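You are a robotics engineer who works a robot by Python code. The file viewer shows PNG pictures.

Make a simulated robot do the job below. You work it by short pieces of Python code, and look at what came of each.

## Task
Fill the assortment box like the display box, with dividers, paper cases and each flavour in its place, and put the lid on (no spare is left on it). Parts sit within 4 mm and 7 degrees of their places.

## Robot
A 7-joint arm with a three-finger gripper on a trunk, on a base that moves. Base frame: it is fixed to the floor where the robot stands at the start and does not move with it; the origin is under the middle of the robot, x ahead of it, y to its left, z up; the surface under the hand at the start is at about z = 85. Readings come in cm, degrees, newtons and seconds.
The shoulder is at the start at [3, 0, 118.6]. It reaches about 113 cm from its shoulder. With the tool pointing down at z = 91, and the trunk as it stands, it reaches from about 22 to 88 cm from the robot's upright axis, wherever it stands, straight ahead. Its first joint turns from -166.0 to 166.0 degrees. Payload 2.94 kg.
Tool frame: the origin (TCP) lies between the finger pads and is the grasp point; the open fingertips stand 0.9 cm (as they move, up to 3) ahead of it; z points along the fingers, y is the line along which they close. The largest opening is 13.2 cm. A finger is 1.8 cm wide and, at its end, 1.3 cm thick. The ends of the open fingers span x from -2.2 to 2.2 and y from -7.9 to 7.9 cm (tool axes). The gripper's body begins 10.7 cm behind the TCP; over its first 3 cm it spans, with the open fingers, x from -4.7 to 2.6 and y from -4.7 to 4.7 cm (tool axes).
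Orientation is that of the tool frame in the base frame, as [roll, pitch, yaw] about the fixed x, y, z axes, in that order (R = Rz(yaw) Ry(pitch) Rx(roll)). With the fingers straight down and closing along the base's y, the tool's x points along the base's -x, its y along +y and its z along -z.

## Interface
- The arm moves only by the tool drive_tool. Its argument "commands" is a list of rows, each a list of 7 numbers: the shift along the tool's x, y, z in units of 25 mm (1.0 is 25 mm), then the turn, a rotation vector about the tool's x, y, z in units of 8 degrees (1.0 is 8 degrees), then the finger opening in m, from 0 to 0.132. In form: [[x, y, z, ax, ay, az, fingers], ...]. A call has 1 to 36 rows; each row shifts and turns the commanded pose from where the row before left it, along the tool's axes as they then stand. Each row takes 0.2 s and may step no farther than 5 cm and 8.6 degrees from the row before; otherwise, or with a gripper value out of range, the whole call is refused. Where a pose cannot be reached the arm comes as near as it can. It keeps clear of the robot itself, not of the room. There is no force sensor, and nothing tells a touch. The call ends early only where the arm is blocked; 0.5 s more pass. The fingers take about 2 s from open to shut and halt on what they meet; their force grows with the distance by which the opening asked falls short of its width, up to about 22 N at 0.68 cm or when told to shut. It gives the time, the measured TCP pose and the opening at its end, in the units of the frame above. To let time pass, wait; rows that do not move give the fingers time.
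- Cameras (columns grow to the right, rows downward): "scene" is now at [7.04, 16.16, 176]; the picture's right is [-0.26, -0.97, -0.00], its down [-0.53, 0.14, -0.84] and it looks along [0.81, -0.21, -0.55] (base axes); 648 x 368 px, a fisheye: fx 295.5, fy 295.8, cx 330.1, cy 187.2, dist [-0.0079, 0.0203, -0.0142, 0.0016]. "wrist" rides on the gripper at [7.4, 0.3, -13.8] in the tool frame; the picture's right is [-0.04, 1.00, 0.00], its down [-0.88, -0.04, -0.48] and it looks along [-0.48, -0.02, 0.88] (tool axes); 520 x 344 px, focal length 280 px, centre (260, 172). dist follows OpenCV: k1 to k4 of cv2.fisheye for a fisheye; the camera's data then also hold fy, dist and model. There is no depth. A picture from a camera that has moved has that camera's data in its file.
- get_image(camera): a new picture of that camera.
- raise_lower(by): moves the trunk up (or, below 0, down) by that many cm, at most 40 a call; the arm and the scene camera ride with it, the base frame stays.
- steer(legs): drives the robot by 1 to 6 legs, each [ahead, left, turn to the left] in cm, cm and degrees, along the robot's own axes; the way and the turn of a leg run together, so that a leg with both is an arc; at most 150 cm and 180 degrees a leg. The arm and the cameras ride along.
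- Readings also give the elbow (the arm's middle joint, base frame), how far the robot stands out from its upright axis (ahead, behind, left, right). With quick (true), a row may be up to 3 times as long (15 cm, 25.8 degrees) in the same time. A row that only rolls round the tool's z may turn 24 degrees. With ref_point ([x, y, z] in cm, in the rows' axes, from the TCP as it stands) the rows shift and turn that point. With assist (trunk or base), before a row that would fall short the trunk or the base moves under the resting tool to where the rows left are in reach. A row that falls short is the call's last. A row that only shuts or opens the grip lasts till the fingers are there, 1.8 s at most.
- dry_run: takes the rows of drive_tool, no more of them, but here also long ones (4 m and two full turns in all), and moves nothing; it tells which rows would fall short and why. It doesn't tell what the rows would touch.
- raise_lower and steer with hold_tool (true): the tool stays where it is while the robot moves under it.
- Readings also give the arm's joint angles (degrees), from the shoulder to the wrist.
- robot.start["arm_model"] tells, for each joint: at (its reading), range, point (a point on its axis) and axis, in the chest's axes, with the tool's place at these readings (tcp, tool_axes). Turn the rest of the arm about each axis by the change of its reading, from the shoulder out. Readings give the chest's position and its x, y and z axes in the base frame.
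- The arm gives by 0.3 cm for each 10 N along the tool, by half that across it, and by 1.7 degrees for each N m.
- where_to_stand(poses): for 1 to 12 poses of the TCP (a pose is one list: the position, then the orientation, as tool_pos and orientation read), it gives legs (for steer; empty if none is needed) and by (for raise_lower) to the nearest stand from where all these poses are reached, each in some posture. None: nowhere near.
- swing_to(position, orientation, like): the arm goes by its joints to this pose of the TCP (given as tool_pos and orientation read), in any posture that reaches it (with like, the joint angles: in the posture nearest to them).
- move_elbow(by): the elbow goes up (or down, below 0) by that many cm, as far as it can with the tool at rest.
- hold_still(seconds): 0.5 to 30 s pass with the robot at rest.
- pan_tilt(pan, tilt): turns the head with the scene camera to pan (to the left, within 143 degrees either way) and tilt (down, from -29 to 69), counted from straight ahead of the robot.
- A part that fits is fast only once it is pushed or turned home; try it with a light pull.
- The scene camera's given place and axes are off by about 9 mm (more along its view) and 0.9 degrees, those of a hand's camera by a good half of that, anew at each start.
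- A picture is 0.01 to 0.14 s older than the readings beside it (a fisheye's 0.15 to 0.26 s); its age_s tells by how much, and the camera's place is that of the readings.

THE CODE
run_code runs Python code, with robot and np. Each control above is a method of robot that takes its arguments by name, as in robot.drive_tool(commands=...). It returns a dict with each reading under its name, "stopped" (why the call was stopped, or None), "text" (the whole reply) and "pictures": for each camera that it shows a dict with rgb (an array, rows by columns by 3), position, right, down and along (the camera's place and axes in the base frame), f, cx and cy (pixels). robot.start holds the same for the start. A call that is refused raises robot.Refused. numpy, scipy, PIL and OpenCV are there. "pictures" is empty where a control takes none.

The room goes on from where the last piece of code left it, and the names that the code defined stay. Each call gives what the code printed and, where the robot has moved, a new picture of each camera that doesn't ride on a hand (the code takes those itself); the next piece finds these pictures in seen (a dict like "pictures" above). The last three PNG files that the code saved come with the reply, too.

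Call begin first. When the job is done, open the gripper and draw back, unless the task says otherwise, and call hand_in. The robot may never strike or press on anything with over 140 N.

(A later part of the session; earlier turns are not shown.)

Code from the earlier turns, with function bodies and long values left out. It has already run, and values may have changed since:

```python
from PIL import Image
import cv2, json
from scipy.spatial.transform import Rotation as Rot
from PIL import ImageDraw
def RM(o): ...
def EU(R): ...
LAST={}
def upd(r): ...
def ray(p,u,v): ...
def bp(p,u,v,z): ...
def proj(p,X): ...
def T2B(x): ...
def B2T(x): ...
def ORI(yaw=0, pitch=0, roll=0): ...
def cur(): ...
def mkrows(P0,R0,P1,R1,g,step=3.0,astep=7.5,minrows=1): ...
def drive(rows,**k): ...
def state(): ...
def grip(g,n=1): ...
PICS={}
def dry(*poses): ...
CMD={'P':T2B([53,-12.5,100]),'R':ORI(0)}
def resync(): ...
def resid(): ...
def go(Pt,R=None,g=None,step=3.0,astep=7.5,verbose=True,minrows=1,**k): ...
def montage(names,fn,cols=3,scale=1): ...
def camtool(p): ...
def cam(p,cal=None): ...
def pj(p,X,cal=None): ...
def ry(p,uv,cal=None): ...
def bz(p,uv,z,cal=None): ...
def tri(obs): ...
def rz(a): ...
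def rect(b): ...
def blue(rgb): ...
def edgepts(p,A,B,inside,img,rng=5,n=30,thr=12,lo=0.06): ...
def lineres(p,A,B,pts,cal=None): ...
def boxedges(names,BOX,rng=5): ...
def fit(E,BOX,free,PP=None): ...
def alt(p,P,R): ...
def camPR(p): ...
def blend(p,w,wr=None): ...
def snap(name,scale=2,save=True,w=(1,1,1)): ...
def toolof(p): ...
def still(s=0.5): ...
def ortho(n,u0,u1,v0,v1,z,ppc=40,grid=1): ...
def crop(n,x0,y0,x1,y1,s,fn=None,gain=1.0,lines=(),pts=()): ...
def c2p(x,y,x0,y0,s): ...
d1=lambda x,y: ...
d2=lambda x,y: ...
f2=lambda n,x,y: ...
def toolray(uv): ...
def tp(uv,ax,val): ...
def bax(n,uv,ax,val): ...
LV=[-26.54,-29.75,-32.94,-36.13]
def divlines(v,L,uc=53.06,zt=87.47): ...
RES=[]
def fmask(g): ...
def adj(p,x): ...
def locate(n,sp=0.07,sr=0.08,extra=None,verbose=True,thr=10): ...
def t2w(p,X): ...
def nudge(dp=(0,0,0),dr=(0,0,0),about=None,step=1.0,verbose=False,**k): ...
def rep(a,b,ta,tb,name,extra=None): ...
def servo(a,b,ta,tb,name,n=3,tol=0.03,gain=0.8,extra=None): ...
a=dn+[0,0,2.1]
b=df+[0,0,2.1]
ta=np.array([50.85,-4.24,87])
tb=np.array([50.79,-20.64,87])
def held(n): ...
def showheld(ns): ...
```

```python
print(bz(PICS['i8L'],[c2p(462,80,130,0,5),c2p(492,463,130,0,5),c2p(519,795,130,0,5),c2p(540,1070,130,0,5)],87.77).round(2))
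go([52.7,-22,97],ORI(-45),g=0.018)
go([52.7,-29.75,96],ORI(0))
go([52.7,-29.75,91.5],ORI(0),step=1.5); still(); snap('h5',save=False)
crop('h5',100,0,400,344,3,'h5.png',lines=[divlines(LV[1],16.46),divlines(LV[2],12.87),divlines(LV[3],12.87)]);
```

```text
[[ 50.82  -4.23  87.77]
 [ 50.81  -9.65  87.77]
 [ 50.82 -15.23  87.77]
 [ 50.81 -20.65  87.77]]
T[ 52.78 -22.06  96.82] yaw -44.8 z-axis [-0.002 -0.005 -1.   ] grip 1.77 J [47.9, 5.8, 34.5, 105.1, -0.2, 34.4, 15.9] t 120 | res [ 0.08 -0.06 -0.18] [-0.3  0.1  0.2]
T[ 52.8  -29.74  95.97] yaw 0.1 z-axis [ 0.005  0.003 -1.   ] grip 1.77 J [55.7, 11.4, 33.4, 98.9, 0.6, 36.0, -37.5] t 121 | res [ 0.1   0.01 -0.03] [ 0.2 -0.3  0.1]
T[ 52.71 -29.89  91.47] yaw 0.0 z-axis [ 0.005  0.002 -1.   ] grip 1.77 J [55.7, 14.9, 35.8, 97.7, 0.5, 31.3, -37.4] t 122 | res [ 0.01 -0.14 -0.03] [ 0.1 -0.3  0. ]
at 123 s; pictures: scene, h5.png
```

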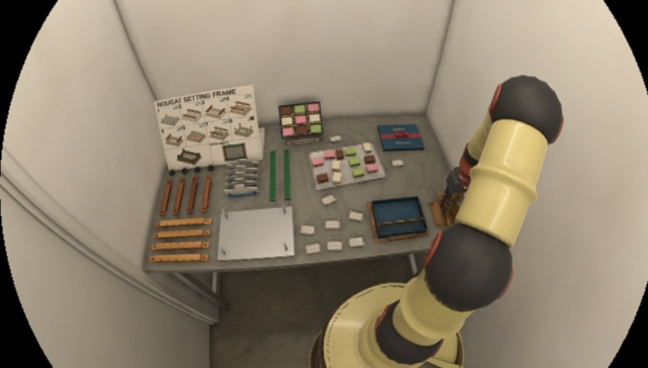

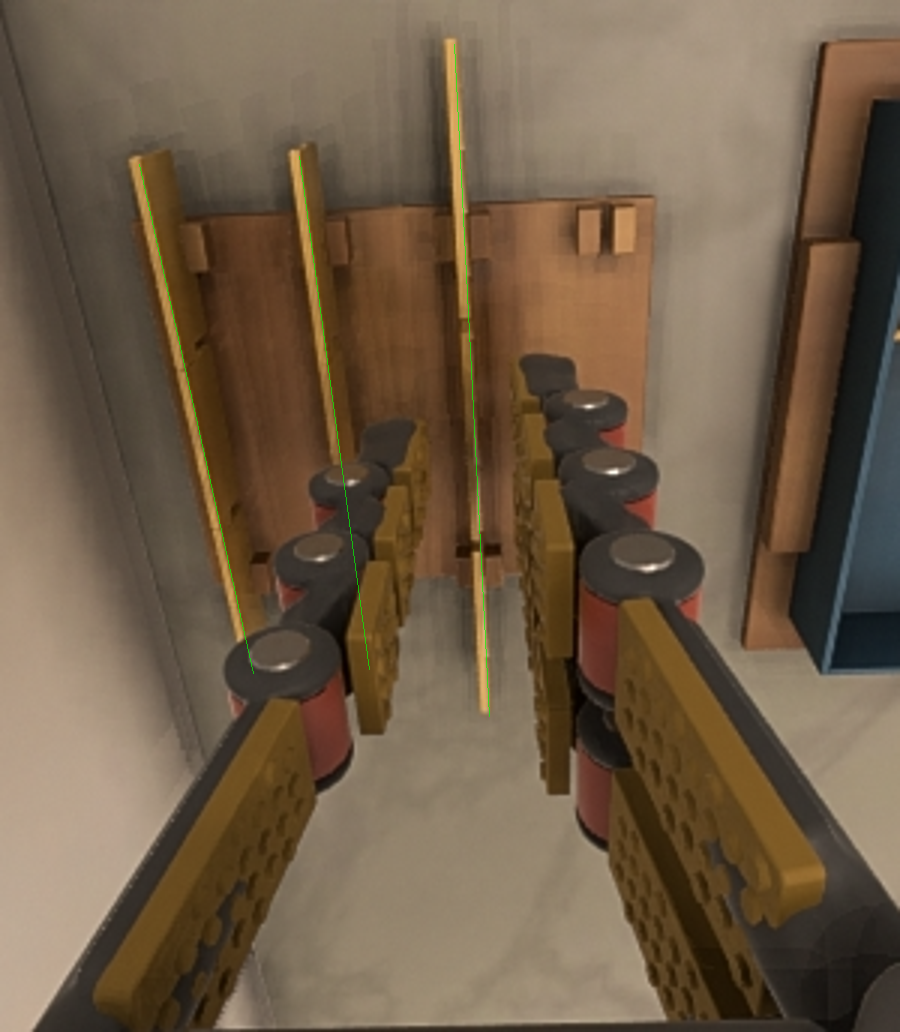

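```python
go([52.7,-29.75,89.0],ORI(0),step=1.0)
grip(0.0); still(); snap('h6',save=False)
go([52.7,-29.75,93.5],ORI(0),step=1.0)
go([54,-18,95],ORI(-45),step=2)
go([55.25,-12.15,95],ORI(-90.15),step=2)
go([55.25,-12.15,92.3],ORI(-90.15),step=1); still(); snap('j1'); locate('j1')
showheld(['i2','h6','j1'])
```

```text
T[ 52.71 -29.76  88.96] yaw 0.0 z-axis [ 0.005  0.002 -1.   ] grip 1.77 J [55.8, 17.2, 36.9, 96.7, 0.6, 28.8, -37.5] t 124 | res [ 0.01 -0.01 -0.04] [ 0.1 -0.3  0. ]
T[ 52.65 -29.85  88.94] yaw 0.0 z-axis [ 0.003  0.003 -1.   ] grip 0.20 J [55.9, 17.3, 37.0, 96.7, 0.7, 28.9, -37.7] t 125
T[ 52.81 -29.91  93.41] yaw 0.0 z-axis [ 0.003  0.002 -1.   ] grip 0.20 J [55.8, 13.5, 34.8, 98.1, 0.5, 33.4, -37.4] t 127 | res [ 0.11 -0.16 -0.09] [ 0.1 -0.2  0. ]
T[ 54.02 -18.22  94.98] yaw -45.0 z-axis [ 0.001 -0.001 -1.   ] grip 0.20 J [43.2, 6.6, 36.1, 105.4, 0.1, 31.7, 20.6] t 129 | res [ 0.02 -0.22 -0.02] [-0.1 -0.1 -0. ]
T[ 55.31 -12.31  94.88] yaw -89.9 z-axis [-0.003 -0.003 -1.   ] grip 0.20 J [35.5, 5.7, 36.5, 106.6, -0.1, 31.2, 73.3] t 131 | res [ 0.06 -0.16 -0.12] [-0.2  0.2  0.2]
T[ 55.17 -12.16  92.15] yaw -89.9 z-axis [ 0.002  0.    -1.   ] grip 0.20 J [35.6, 7.8, 38.2, 106.0, 0.2, 27.8, 72.8] t 132 | res [-0.08 -0.01 -0.15] [-0.  -0.1  0.2]
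locate j1 [ 0.08 -0.02 -0.04  0.13 -0.02 -0.04] [(0, 40, np.float64(0.04)), (1, 28, np.float64(-0.23)), (2, 27, np.float64(0.01)), (3, 4, np.float64(-0.33))]
at 132 s; pictures: scene, j1.png, m.png
```

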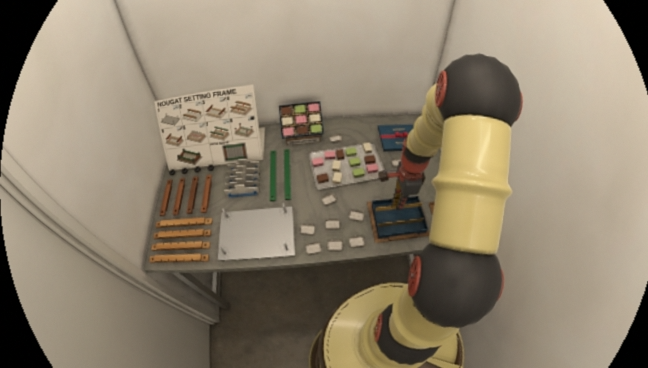

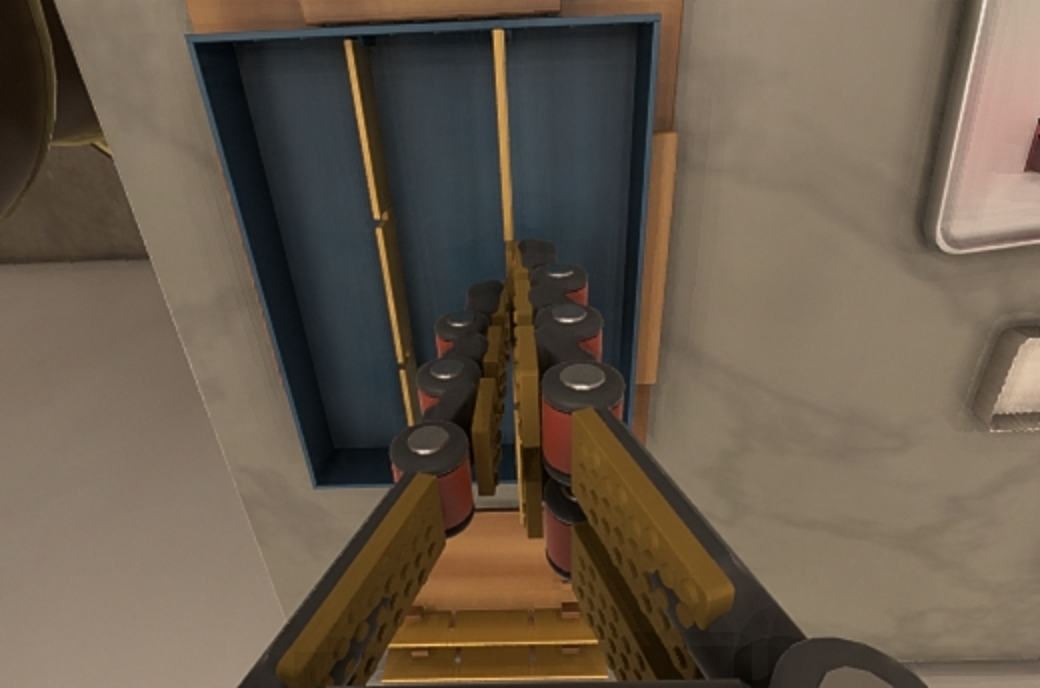

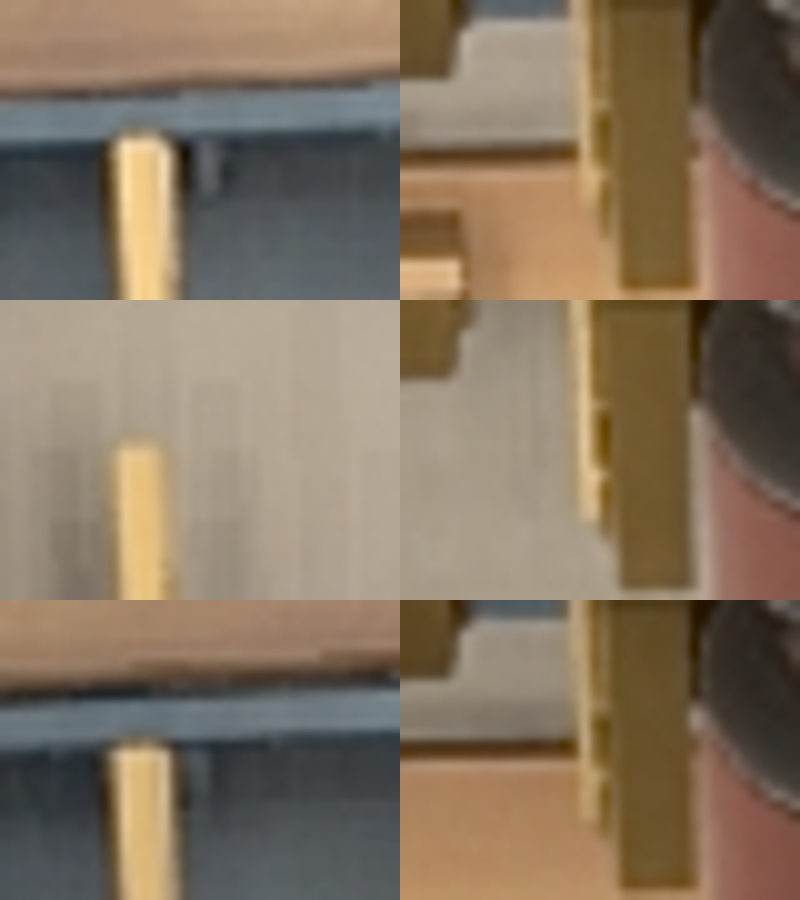

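```python
dn=tp(c2p(141,149,235,0,10),2,1.48); df=tp(c2p(197,219,242,240,10),2,1.48); print(dn,df)
a=dn+[0,0,2.1]; b=df+[0,0,2.1]
ta=np.array([55.30,-4.24,87]); tb=np.array([55.27,-20.64,87])
def corr(A,B,ta,tb,dz,gain=0.8,step=0.3,vgain=None):
    d=((ta+tb)-(A+B))/2*gain; d[2]=dz
    an=np.degrees(np.arctan2(np.cross((B-A),(tb-ta))[2],(B-A)[:2]@(tb-ta)[:2]))
    nudge(d,(0,0,an*gain),about=(A+B)/2,step=step)
A,B=rep(a,b,ta,tb,'j1')
corr(A,B,ta,tb,-(A[2]-88.3)); A,B=rep(a,b,ta,tb,'j2')
showheld(['j1','j2'])
```

```text
[7.86 0.04 1.48] [-8.63 -0.04  1.48]
locate j1 [ 0.08 -0.02 -0.03  0.11 -0.02 -0.03] [(0, 40, np.float64(0.04)), (1, 27, np.float64(-0.27)), (2, 27, np.float64(0.08)), (3, 4, np.float64(-0.31))]
  ends [55.34 -4.25 88.56] [ 55.27 -20.74  88.52] err [ 0.04 -0.01] [-0.  -0.1] tool z axis [ 0.001  0.002 -1.   ]
locate j2 [ 0.11 -0.01 -0.11  0.18 -0.03 -0.09] [(0, 40, np.float64(0.04)), (1, 31, np.float64(-0.31)), (2, 26, np.float64(0.04)), (3, 4, np.float64(-0.34))]
  ends [55.37 -4.2  88.29] [ 55.3  -20.69  88.24] err [0.07 0.04] [ 0.03 -0.05] tool z axis [ 0.     0.003 -1.   ]
at 134 s; pictures: scene, m.png
```

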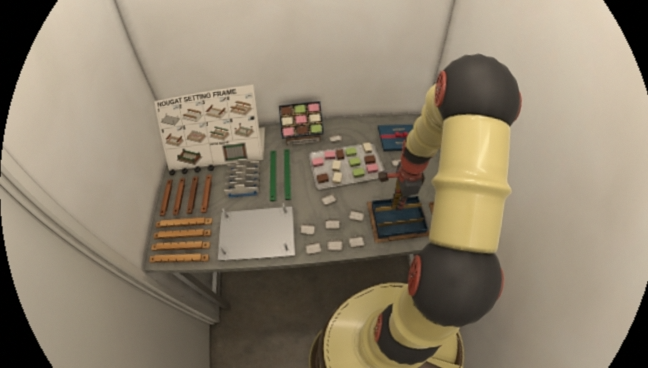

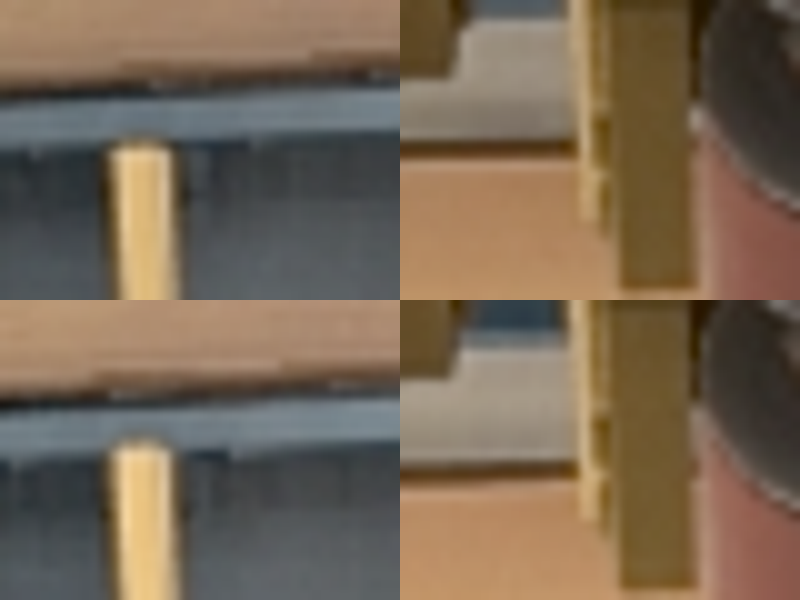

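```python
nudge((-0.08,-0.05,-0.05)); A,B=rep(a,b,ta,tb,'j3')
nudge((-0.03,0,-0.55),step=0.2); A,B=rep(a,b,ta,tb,'j4')
showheld(['j2','j3','j4'])
```

```text
locate j3 [ 0.05 -0.01 -0.06  0.12 -0.02 -0.01] [(0, 40, np.float64(0.08)), (1, 25, np.float64(-0.05)), (2, 27, np.float64(0.01)), (3, 4, np.float64(-0.26))]
  ends [55.31 -4.28 88.25] [ 55.25 -20.77  88.22] err [ 0.01 -0.04] [-0.02 -0.13] tool z axis [ 0.001  0.002 -1.   ]
locate j4 [ 0.07 -0.02 -0.08  0.04 -0.01 -0.  ] [(0, 40, np.float64(0.02)), (1, 25, np.float64(-0.17)), (2, 28, np.float64(0.0))]
  ends [55.24 -4.25 87.74] [ 55.19 -20.74  87.72] err [-0.06 -0.01] [-0.08 -0.1 ] tool z axis [-0.     0.001 -1.   ]
at 136 s; pictures: scene, m.png
```

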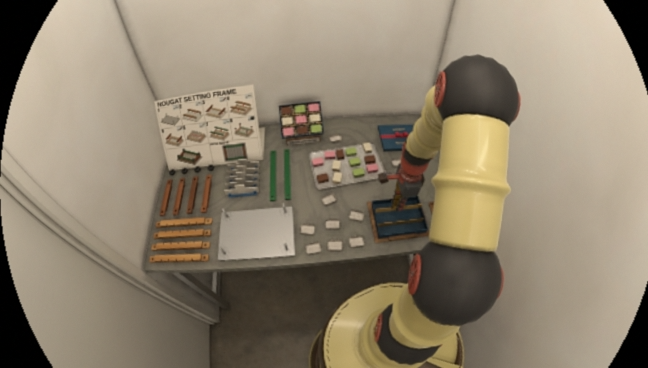

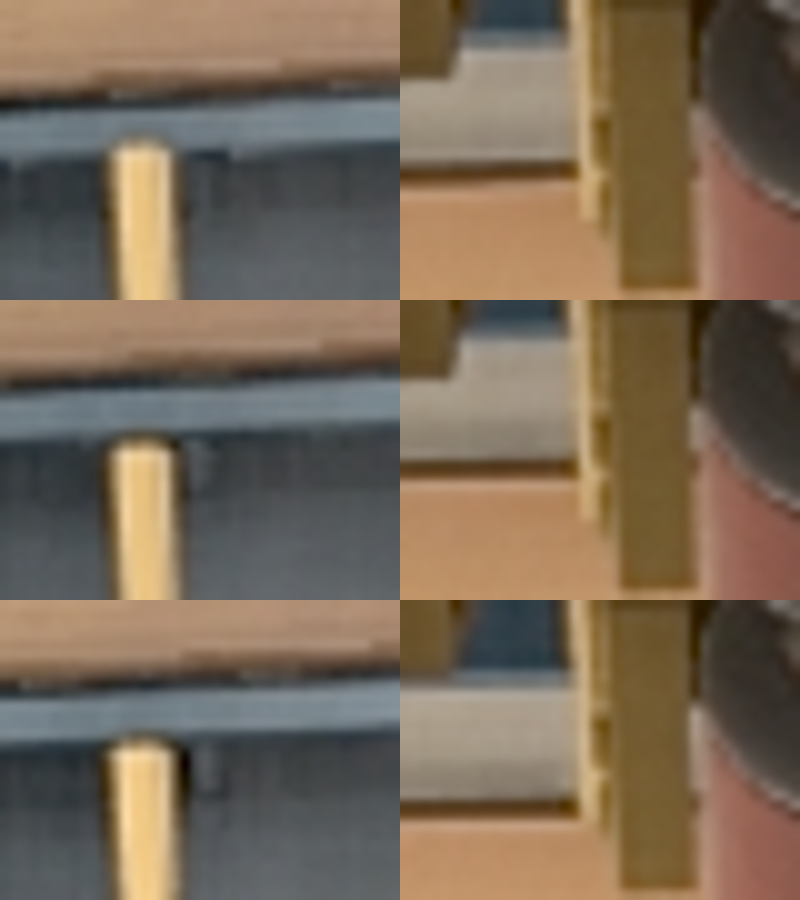

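```python
nudge((0.05,0,-0.55),step=0.2); A,B=rep(a,b,ta,tb,'j5')
showheld(['i5','j4','j5'])
```

```text
locate j5 [ 0.08 -0.05 -0.03  0.03 -0.    0.03] [(0, 40, np.float64(0.01)), (1, 21, np.float64(0.37)), (2, 28, np.float64(0.01))]
  ends [55.29 -4.28 87.34] [ 55.25 -20.77  87.32] err [-0.01 -0.04] [-0.02 -0.13] tool z axis [ 0.001  0.001 -1.   ]
at 138 s; pictures: scene, m.png
```

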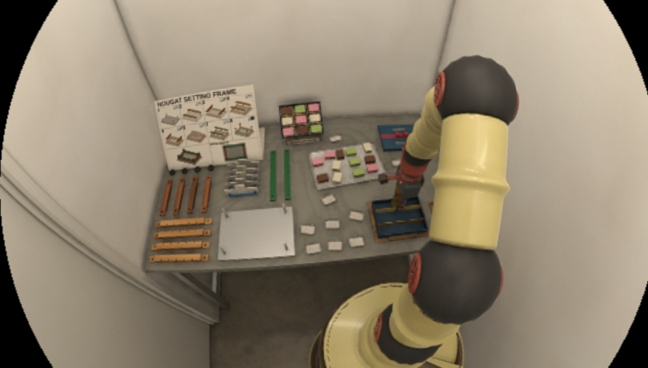

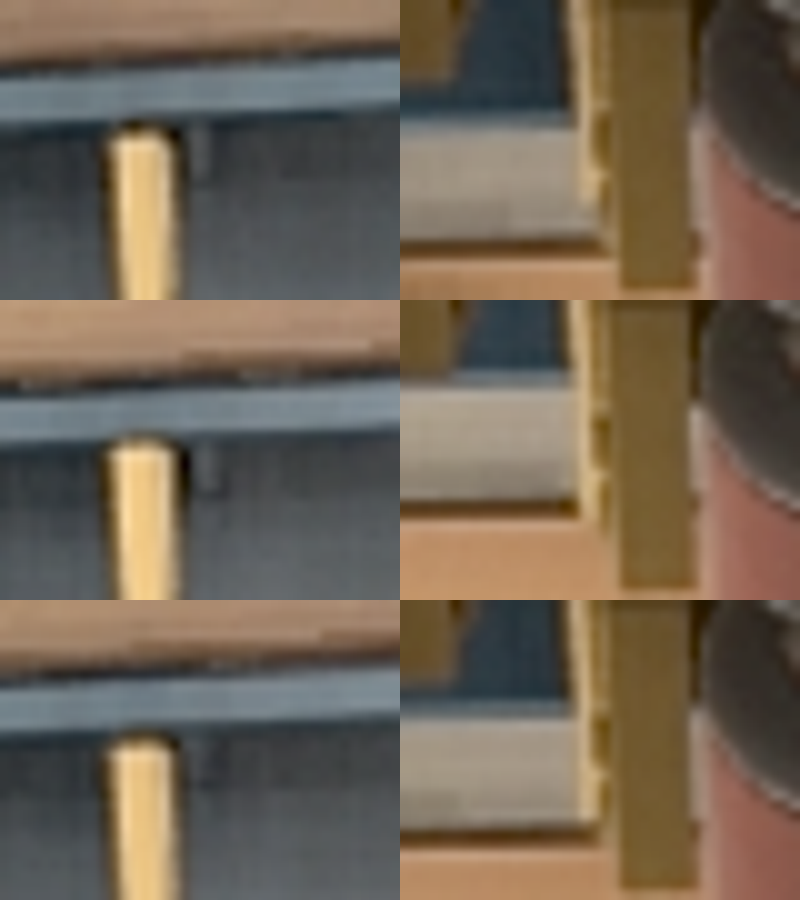

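```python
nudge((0.0,0,-0.7),step=0.2); A,B=rep(a,b,ta,tb,'j6')
showheld(['j5','j6']); print(state(),resid())
```

```text
locate j6 [ 0.09 -0.01 -0.13  0.02 -0.01  0.  ] [(0, 40, np.float64(0.0)), (1, 19, np.float64(0.4)), (2, 28, np.float64(-0.0))]
  ends [55.26 -4.28 86.46] [ 55.21 -20.77  86.45] err [-0.04 -0.04] [-0.06 -0.13] tool z axis [ 0.001  0.001 -1.   ]
T[ 55.05 -12.09  90.12] yaw -89.9 z-axis [ 0.002  0.    -1.   ] grip 0.20 J [35.7, 9.7, 39.4, 105.1, 0.2, 25.5, 72.8] t 139 (array([-0.12419001,  0.06904124, -0.0659197 ]), array([ 4.39337120e-05, -1.00000019e-01,  1.49655649e-01]))
at 139 s; pictures: scene, m.png
```

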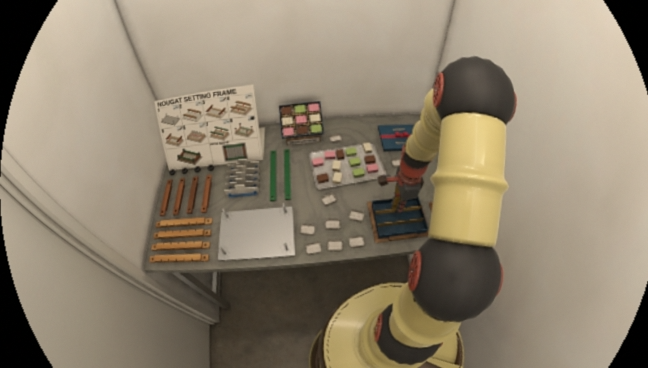

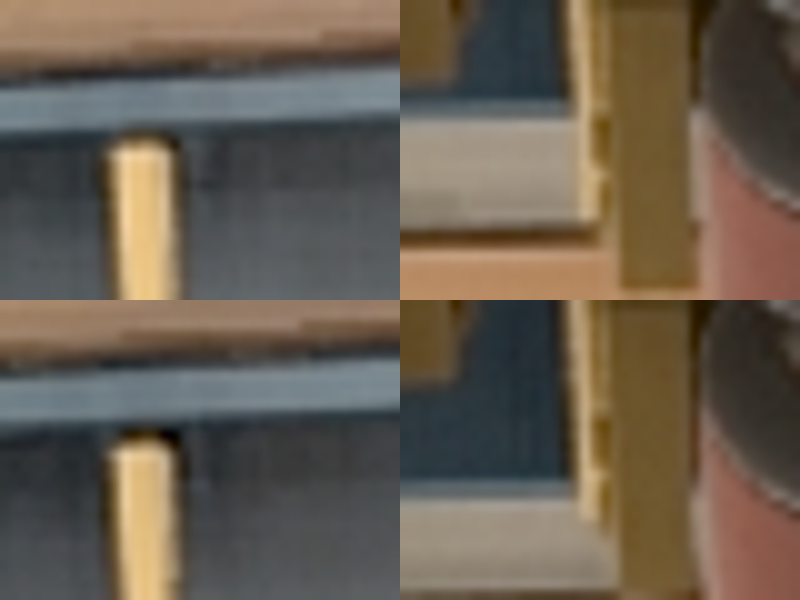

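```python
nudge((0.02,0,-0.82),step=0.3); A,B=rep(a,b,ta,tb,'j7')
grip(0.012)
nudge((0,0,3),step=1)
go([53,-13.5,96],ORI(-90,8),g=0.08); still(); snap('j8',save=False); locate('j8')
go([54,-12.5,96],ORI(0,8),g=0.1); still(); snap('j9',save=False); locate('j9')
crop('j8',130,0,390,260,5,'m2.png',gain=1.4)
crop('j9',120,0,400,220,5,'m.png',gain=1.4);
```

```text
locate j7 [-0.06 -0.03 -0.09  0.01  0.    0.03] [(0, 40, np.float64(0.01)), (1, 20, np.float64(0.26)), (2, 27, np.float64(0.0))]
  ends [55.34 -4.25 85.65] [ 55.27 -20.74  85.61] err [ 0.04 -0.01] [-0.  -0.1] tool z axis [ 0.001  0.002 -1.   ]
T[ 55.5  -12.24  89.26] yaw -90.0 z-axis [ 0.     0.002 -1.   ] grip 1.20 J [35.6, 10.8, 39.7, 104.4, 0.3, 25.0, 72.9] t 142
T[ 52.98 -13.23  95.9 ] yaw -89.9 z-axis [ 0.002  0.137 -0.991] grip 7.99 J [42.2, 4.4, 36.3, 107.4, 12.6, 35.5, 56.0] t 144 | res [-0.02  0.27 -0.1 ] [-0.1 -0.1  0.1]
locate j8 [-0.04  0.11 -0.07  0.01  0.01  0.03] [(0, 20, np.float64(-0.0)), (1, 31, np.float64(-0.02)), (2, 18, np.float64(-0.01))]
T[ 53.98 -12.47  95.94] yaw 0.2 z-axis [-0.141  0.001 -0.99 ] grip 9.96 J [35.1, 7.3, 35.8, 102.9, -3.4, 41.6, -13.8] t 147 | res [-0.02  0.03 -0.06] [0.1 0.1 0.2]
locate j9 [-0.02  0.05 -0.    0.01  0.01  0.04] [(0, 40, np.float64(0.0)), (1, 18, np.float64(0.01)), (3, 21, np.float64(0.0))]
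at 148 s; pictures: scene, m2.png, m.png
```

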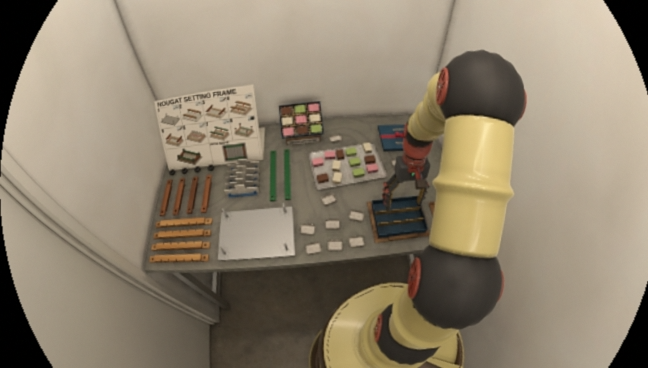

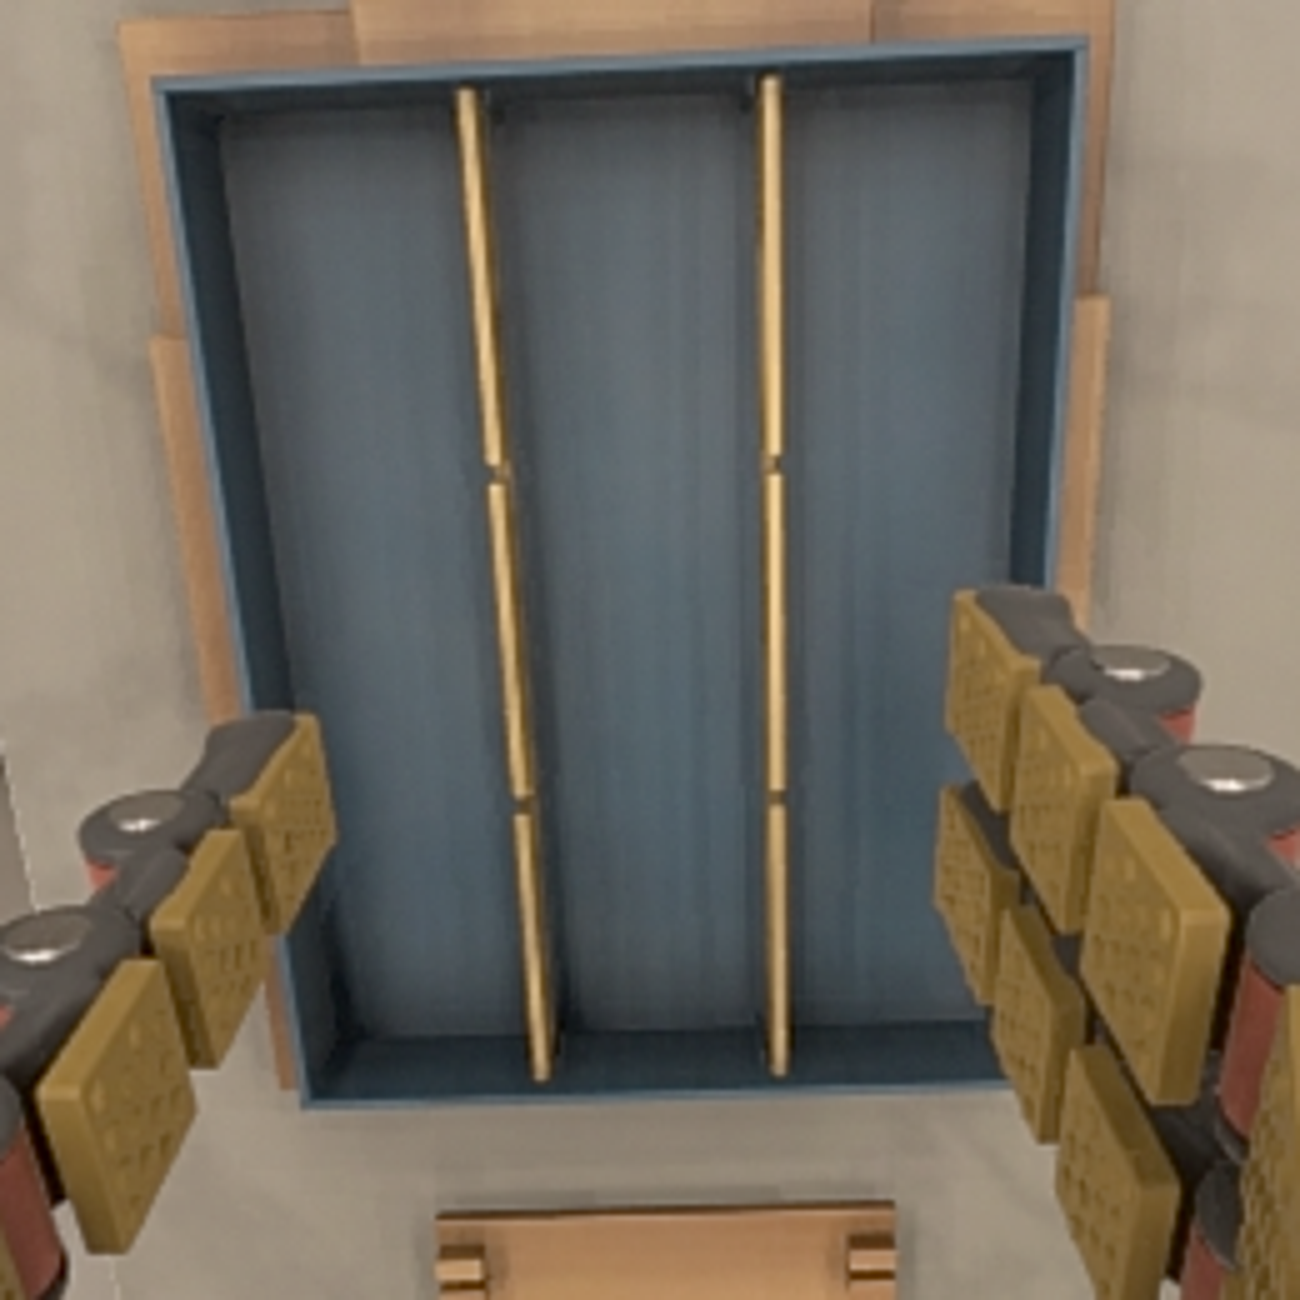

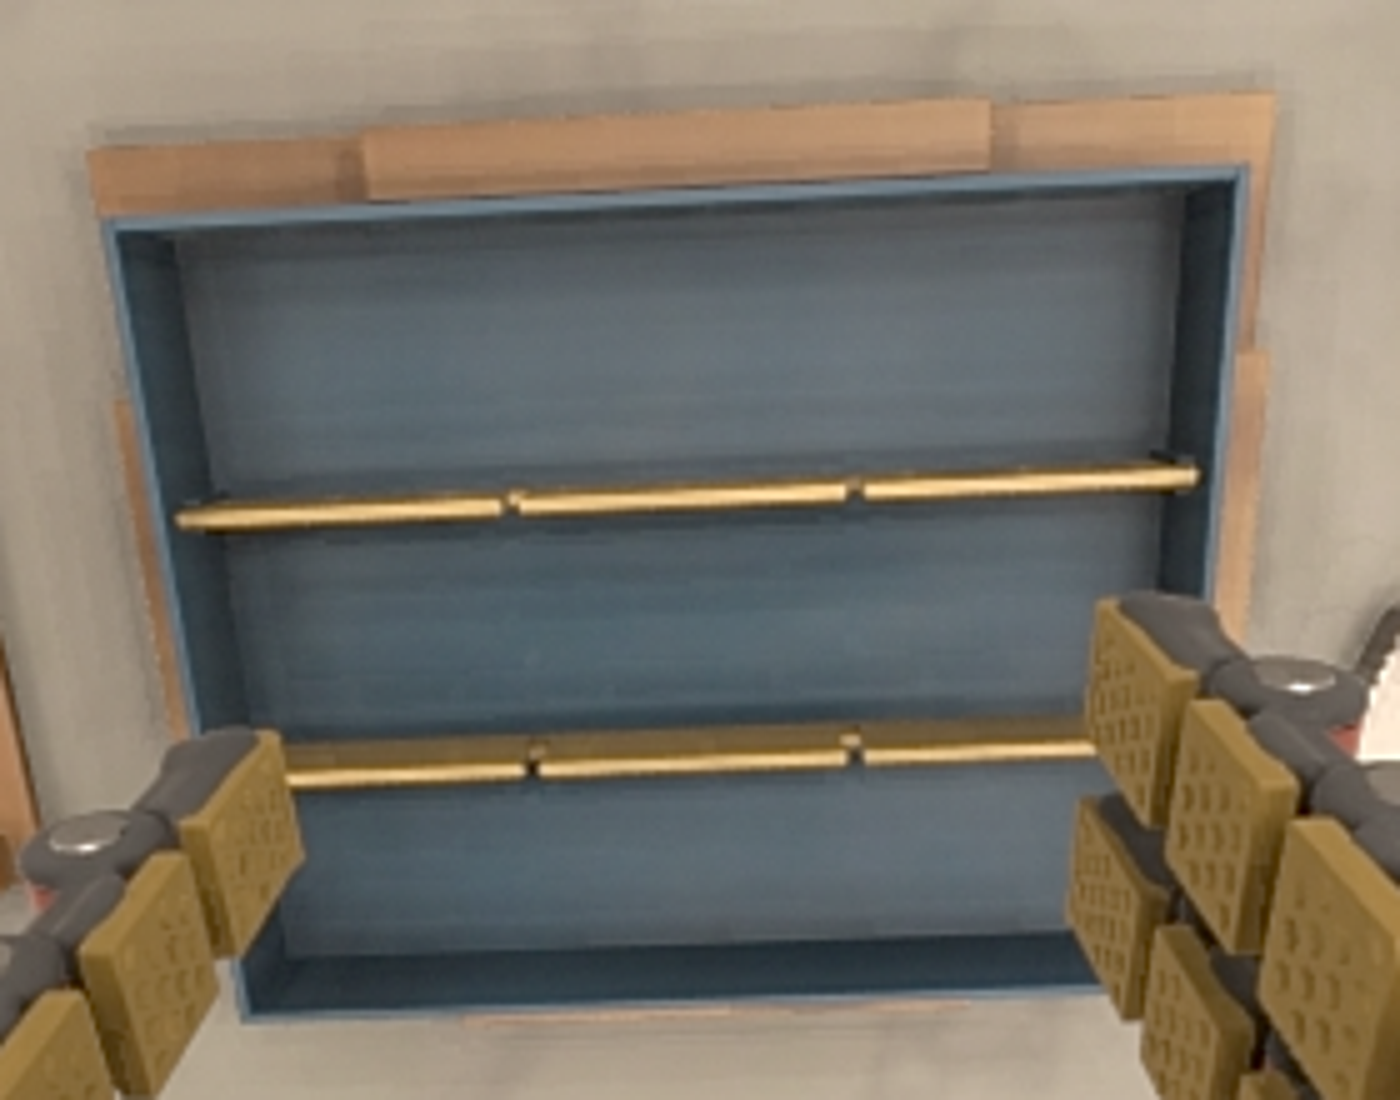

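```python
A8=lambda x,y:('j8L',c2p(x,y,130,0,5)); A9=lambda x,y:('j9L',c2p(x,y,120,0,5))
for k,o in dict(nl=[A8(496,474),A9(855,492)],nr=[A8(522,805),A9(510,506)],fl=[A8(773,464),A9(855,757)],fr=[A8(777,798),A9(532,770)]).items():
    X,r=tri(o); print(k,X.round(2),np.abs(r).max(),[bz(PICS[n],uv,87.77)[0,:2].round(2) for n,uv in o])
for roll in (0,8,14):
    go([62.8,-21,97],ORI(19.0,0,roll),g=0.012,verbose=False); still()
    print(roll,LAST['stands out'],LAST['tool_pos'],LAST['robot x, y, heading'],'beyond TCP',LAST['stands out'][3]+LAST['tool_pos'][1]-LAST['robot x, y, heading'][1],state())
```

```text
nl [50.82 -9.65 87.64] 0.1 [array([50.84, -9.63]), array([50.82, -9.67])]
nr [ 50.81 -15.26  87.6 ] 0.0 [array([ 50.83, -15.21]), array([ 50.79, -15.24])]
fl [55.27 -9.68 87.65] 0.1 [array([55.25, -9.66]), array([55.24, -9.69])]
fr [ 55.27 -15.28  87.69] 0.0 [array([ 55.26, -15.25]), array([ 55.25, -15.27])]
0 [51.1, 28.4, 27.0, 43.7] [52.74, -39.97, 96.94] [8.28, -2.98, 0.3] beyond TCP 6.710000000000004 T[ 62.77 -20.95  96.94] yaw 19.1 z-axis [ 0.003 -0.003 -1.   ] grip 1.16 J [42.0, 14.9, 32.6, 91.7, 0.1, 40.3, -42.3] t 150
8 [51.0, 28.4, 27.1, 40.2] [52.72, -40.01, 97.0] [8.28, -2.98, 0.3] beyond TCP 3.170000000000005 T[ 62.76 -21.    97.  ] yaw 18.9 z-axis [ 0.05 -0.13 -0.99] grip 1.16 J [39.1, 11.7, 34.7, 94.7, -10.8, 33.9, -30.4] t 151
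14 [50.7, 28.4, 27.1, 39.7] [52.86, -39.95, 96.91] [8.28, -2.98, 0.3] beyond TCP 2.73 T[ 62.88 -20.89  96.91] yaw 19.4 z-axis [ 0.079 -0.23  -0.97 ] grip 1.16 J [36.7, 9.4, 37.1, 96.0, -22.2, 30.7, -18.7] t 152
at 152 s; pictures: scene
```

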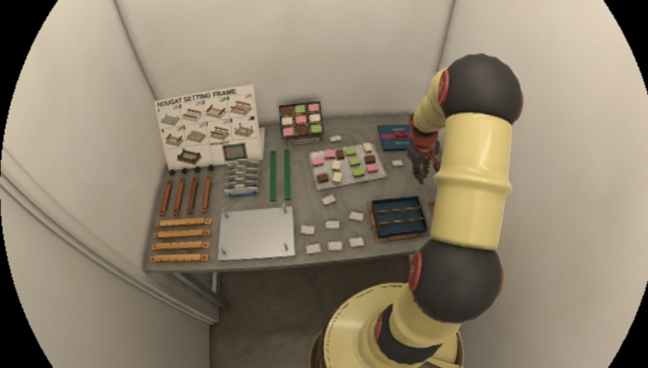

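```python
def orthov(n,u0,u1,z0,z1,v,ppc=80):
    p=PICS[n]; us=np.arange(u0,u1,1/ppc); zs=np.arange(z1,z0,-1/ppc); Z,U=np.meshgrid(zs,us,indexing='ij')
    q=pj(p,np.c_[U.ravel(),np.full(U.size,v),Z.ravel()]).reshape(*U.shape,2).astype(np.float32)
    im=Image.fromarray(cv2.remap(p['rgb'],q[...,0],q[...,1],cv2.INTER_CUBIC)); d=ImageDraw.Draw(im,'RGBA')
    for z in np.arange(np.ceil(z0*2)/2,z1,0.5):
        y=(z1-z)*ppc; d.line([(0,y),(im.width,y)],fill=(0,255,255,70)); d.text((2,y),'%g'%z,fill=(255,255,0))
    for u in np.arange(np.ceil(u0),u1,1):
        x=(u-u0)*ppc; d.line([(x,0),(x,im.height)],fill=(0,255,255,50)); d.text((x+1,2),'%g'%u,fill=(255,255,0))
    return np.array(im)
Image.fromarray(np.vstack([orthov('e2',44,62,84.8,88,-26.43),orthov('d1',44,62,84.8,88,-26.43),orthov('d1',44,62,84.8,88,-32.83),orthov('e2',44,62,84.8,88,-32.83)])).save('m.png')
for n,x in (('d3',50),('e1',50),('e2',50),('i1',50),('j1',50),('c4',50),('c6',50),('d1',30),('d2',30)):
    p=PICS[n]; g=p['rgb'].astype(float).mean(2)[:,x-10:x+10].mean(1); q=pj(p,np.array([[u,-40,0] for u in np.arange(-150,40,1.)])); y0=np.interp(x,q[:,0],q[:,1])
    if not 10<y0<330: continue
    ys=np.arange(int(y0)-8,int(y0)+8); dg=np.gradient(g)[ys]; y=ys[np.argmax(dg)]
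    print(n,y0.round(1),y,bz(p,(x,y),0).round(1))
```

```text
d3 114.9 115 [[-31.1 -40.    0. ]]
e1 174.7 175 [[-35.8 -40.1   0. ]]
e2 83.1 83 [[-27.9 -40.    0. ]]
i1 130.0 130 [[-35.1 -40.    0. ]]
j1 130.6 130 [[-30.8 -39.7   0. ]]
c4 120.5 120 [[-38.9 -39.8   0. ]]
c6 59.6 59 [[-34.2 -39.8  -0. ]]
d1 40.4 40 [[-32.1 -39.9   0. ]]
d2 127.8 127 [[-43.9 -39.7   0. ]]
at 152 s; pictures: m.png
```

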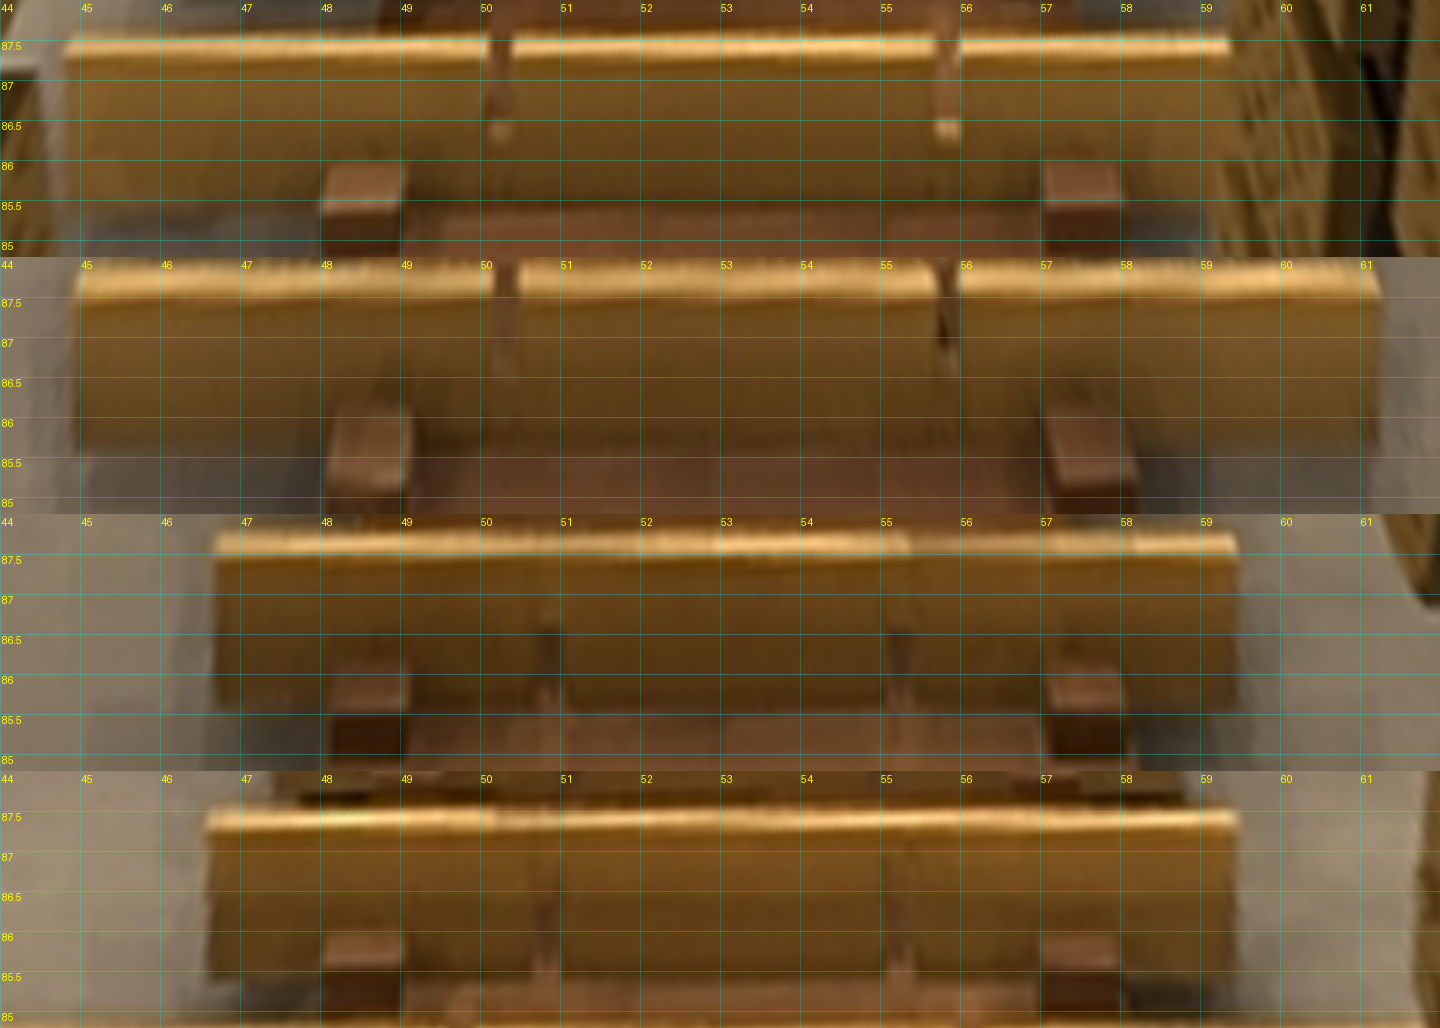

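```python
go([67,-22,92],ORI(0),g=0.01)
go([67,-22,88.6],ORI(0),step=1)
log=[]
for z in np.arange(88.4,87.25,-0.1):
    go([67,-22,z],ORI(0),verbose=False); still(); p=snap('t',save=False)
    zz=(p['P'][2]+p['raw'][0][2])/2; log.append((z,zz)); print(round(z,2),round(p['P'][2],2),round(p['raw'][0][2],2),round(zz-z,2),LAST['grip_width'],LAST['joint angles'][1:4])
    if len(log)>2 and zz-z>0.25 and log[-2][1]-log[-2][0]>0.12: break
go([67,-22,94],ORI(0),step=1.5)
```

```text
T[ 67.16 -21.85  92.  ] yaw 0.3 z-axis [ 0.002  0.    -1.   ] grip 0.95 J [41.1, 23.8, 32.7, 83.9, 0.0, 39.2, -22.5] t 154 | res [0.16 0.15 0.  ] [ 0.  -0.1  0.3]
T[ 67.19 -22.01  88.54] yaw 0.3 z-axis [ 0. -0. -1.] grip 0.95 J [41.2, 26.5, 34.0, 82.8, 0.0, 36.3, -22.6] t 155 | res [ 0.19 -0.01 -0.06] [-0.  -0.   0.3]
88.4 88.51 88.58 0.15 0.95 [26.7, 34.0, 82.7]
88.3 88.35 88.26 0.0 0.95 [26.7, 34.1, 82.8]
88.2 88.16 88.13 -0.05 0.95 [26.9, 34.2, 82.7]
88.1 87.95 87.94 -0.16 0.95 [26.9, 34.2, 82.7]
88.0 87.97 88.01 -0.01 0.95 [27.1, 34.2, 82.6]
87.9 87.97 88.01 0.09 0.95 [27.1, 34.2, 82.6]
87.8 87.7 87.75 -0.07 0.95 [27.3, 34.2, 82.5]
87.7 87.7 87.75 0.03 0.97 [27.2, 34.3, 82.5]
87.6 87.7 87.75 0.13 0.97 [27.3, 34.2, 82.4]
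87.5 87.69 87.74 0.22 0.97 [27.4, 34.2, 82.3]
87.4 87.69 87.74 0.31 0.97 [27.5, 34.2, 82.3]
T[ 67.28 -21.88  93.85] yaw 0.3 z-axis [ 0.002 -0.002 -1.   ] grip 0.97 J [41.1, 22.4, 32.1, 84.3, 0.0, 40.8, -22.5] t 167 | res [ 0.28  0.12 -0.15] [-0.1 -0.1  0.3]
at 167 s; pictures: scene
```

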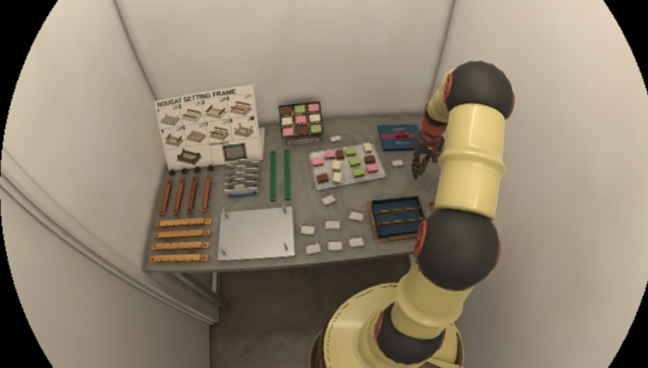

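```python
go([53.05,-28,95],ORI(0,0,3),g=0.016)
go([53.05,-32.82,93],ORI(0,0,3),step=1.5)
go([53.05,-32.82,90.8],ORI(0,0,3),step=1); still(); snap('k1',save=False)
crop('k1',130,0,370,300,4,'m.png',lines=[divlines(LV[2],12.87,53.05,87.42),divlines(LV[3],12.87,53.05,87.42)]);
```

```text
T[ 53.43 -28.24  94.85] yaw 0.3 z-axis [ 0.006 -0.052 -0.999] grip 1.57 J [52.5, 9.5, 36.8, 98.9, -4.2, 32.7, -30.4] t 168 | res [ 0.38 -0.24 -0.15] [ 0.  -0.3  0.3]
T[ 53.34 -32.89  92.8 ] yaw 0.3 z-axis [ 0.004 -0.051 -0.999] grip 1.57 J [56.8, 14.3, 36.5, 94.6, -4.0, 32.4, -35.0] t 170 | res [ 0.29 -0.07 -0.2 ] [ 0.1 -0.2  0.3]
T[ 53.28 -32.78  90.66] yaw 0.3 z-axis [ 0.004 -0.052 -0.999] grip 1.57 J [56.7, 16.5, 37.7, 94.1, -4.5, 29.5, -34.3] t 171 | res [ 0.23  0.04 -0.14] [ 0.  -0.2  0.3]
at 171 s; pictures: scene, m.png
```

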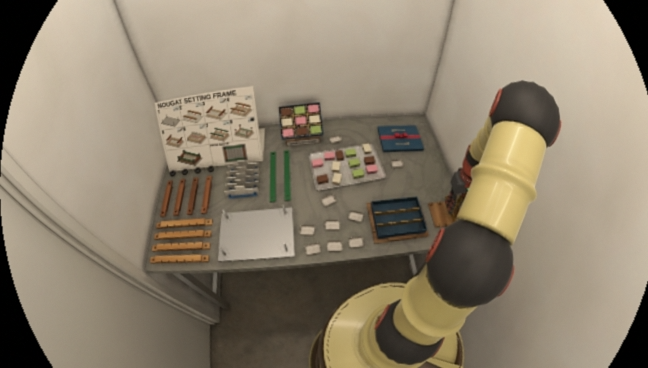

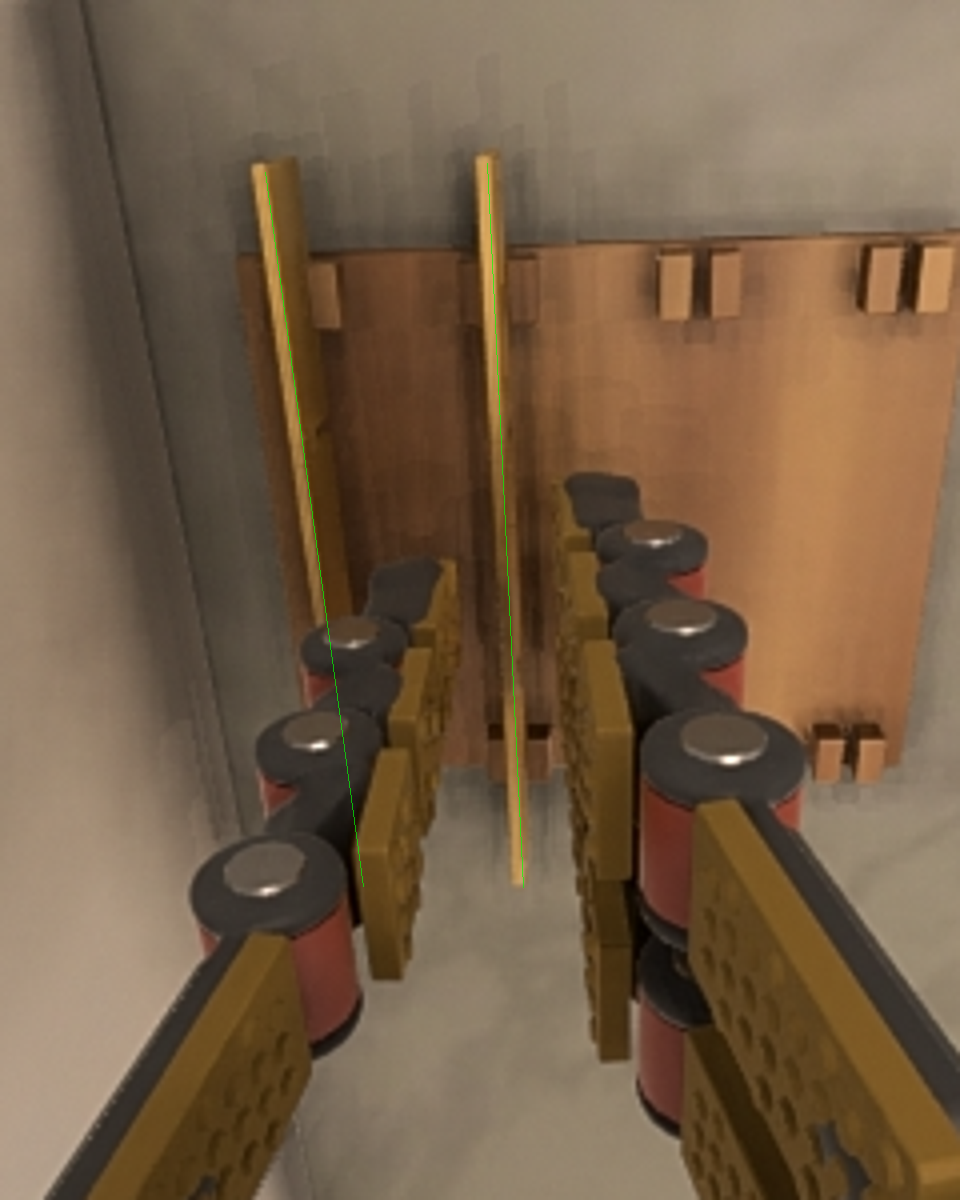

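```python
def rebase(k=3,f=1.0):
    m=np.mean(RES[-k:],0)*f
    CMD['P']=CMD['P']+T2B(m[:3]); CMD['R']=Rot.from_rotvec(T2B(np.radians(m[3:]))).as_matrix()@CMD['R']; print('rebase',m.round(2)); RES.clear()
rebase(4,0.85)
go([53.02,-32.85,90.6],ORI(0,0,3))
go([53.02,-32.85,89.4],ORI(0,0,3),step=0.5); still(); snap('k2',save=False)
print(toolof(PICS['k2'])[0].round(2))
grip(0.0); still(); snap('k3',save=False)
L=[divlines(LV[2],12.87,53.05,87.42),divlines(LV[3],12.87,53.05,87.42)]
Image.fromarray(np.hstack([np.array(crop(n,160,0,340,300,4,lines=L)) for n in ('k2','k3')])).save('m.png')
```

```text
rebase [ 0.25 -0.03 -0.14  0.   -0.17  0.26]
T[ 52.91 -32.84  90.64] yaw -0.2 z-axis [ 0.002 -0.051 -0.999] grip 1.57 J [56.9, 16.4, 37.8, 94.3, -4.5, 29.4, -34.0] t 172 | res [-0.11  0.01  0.04] [ 0.1 -0.1 -0.2]
T[ 52.94 -32.79  89.6 ] yaw -0.2 z-axis [-0.    -0.051 -0.999] grip 1.57 J [56.8, 17.3, 38.3, 94.0, -4.7, 28.3, -33.7] t 173 | res [-0.08  0.06  0.2 ] [ 0.1 -0.  -0.2]
[ 52.97 -32.82  89.58]
T[ 52.85 -32.74  89.57] yaw -0.2 z-axis [-0.    -0.051 -0.999] grip 0.21 J [56.9, 17.3, 38.3, 93.9, -4.7, 28.4, -33.9] t 175
at 175 s; pictures: scene, m.png
```

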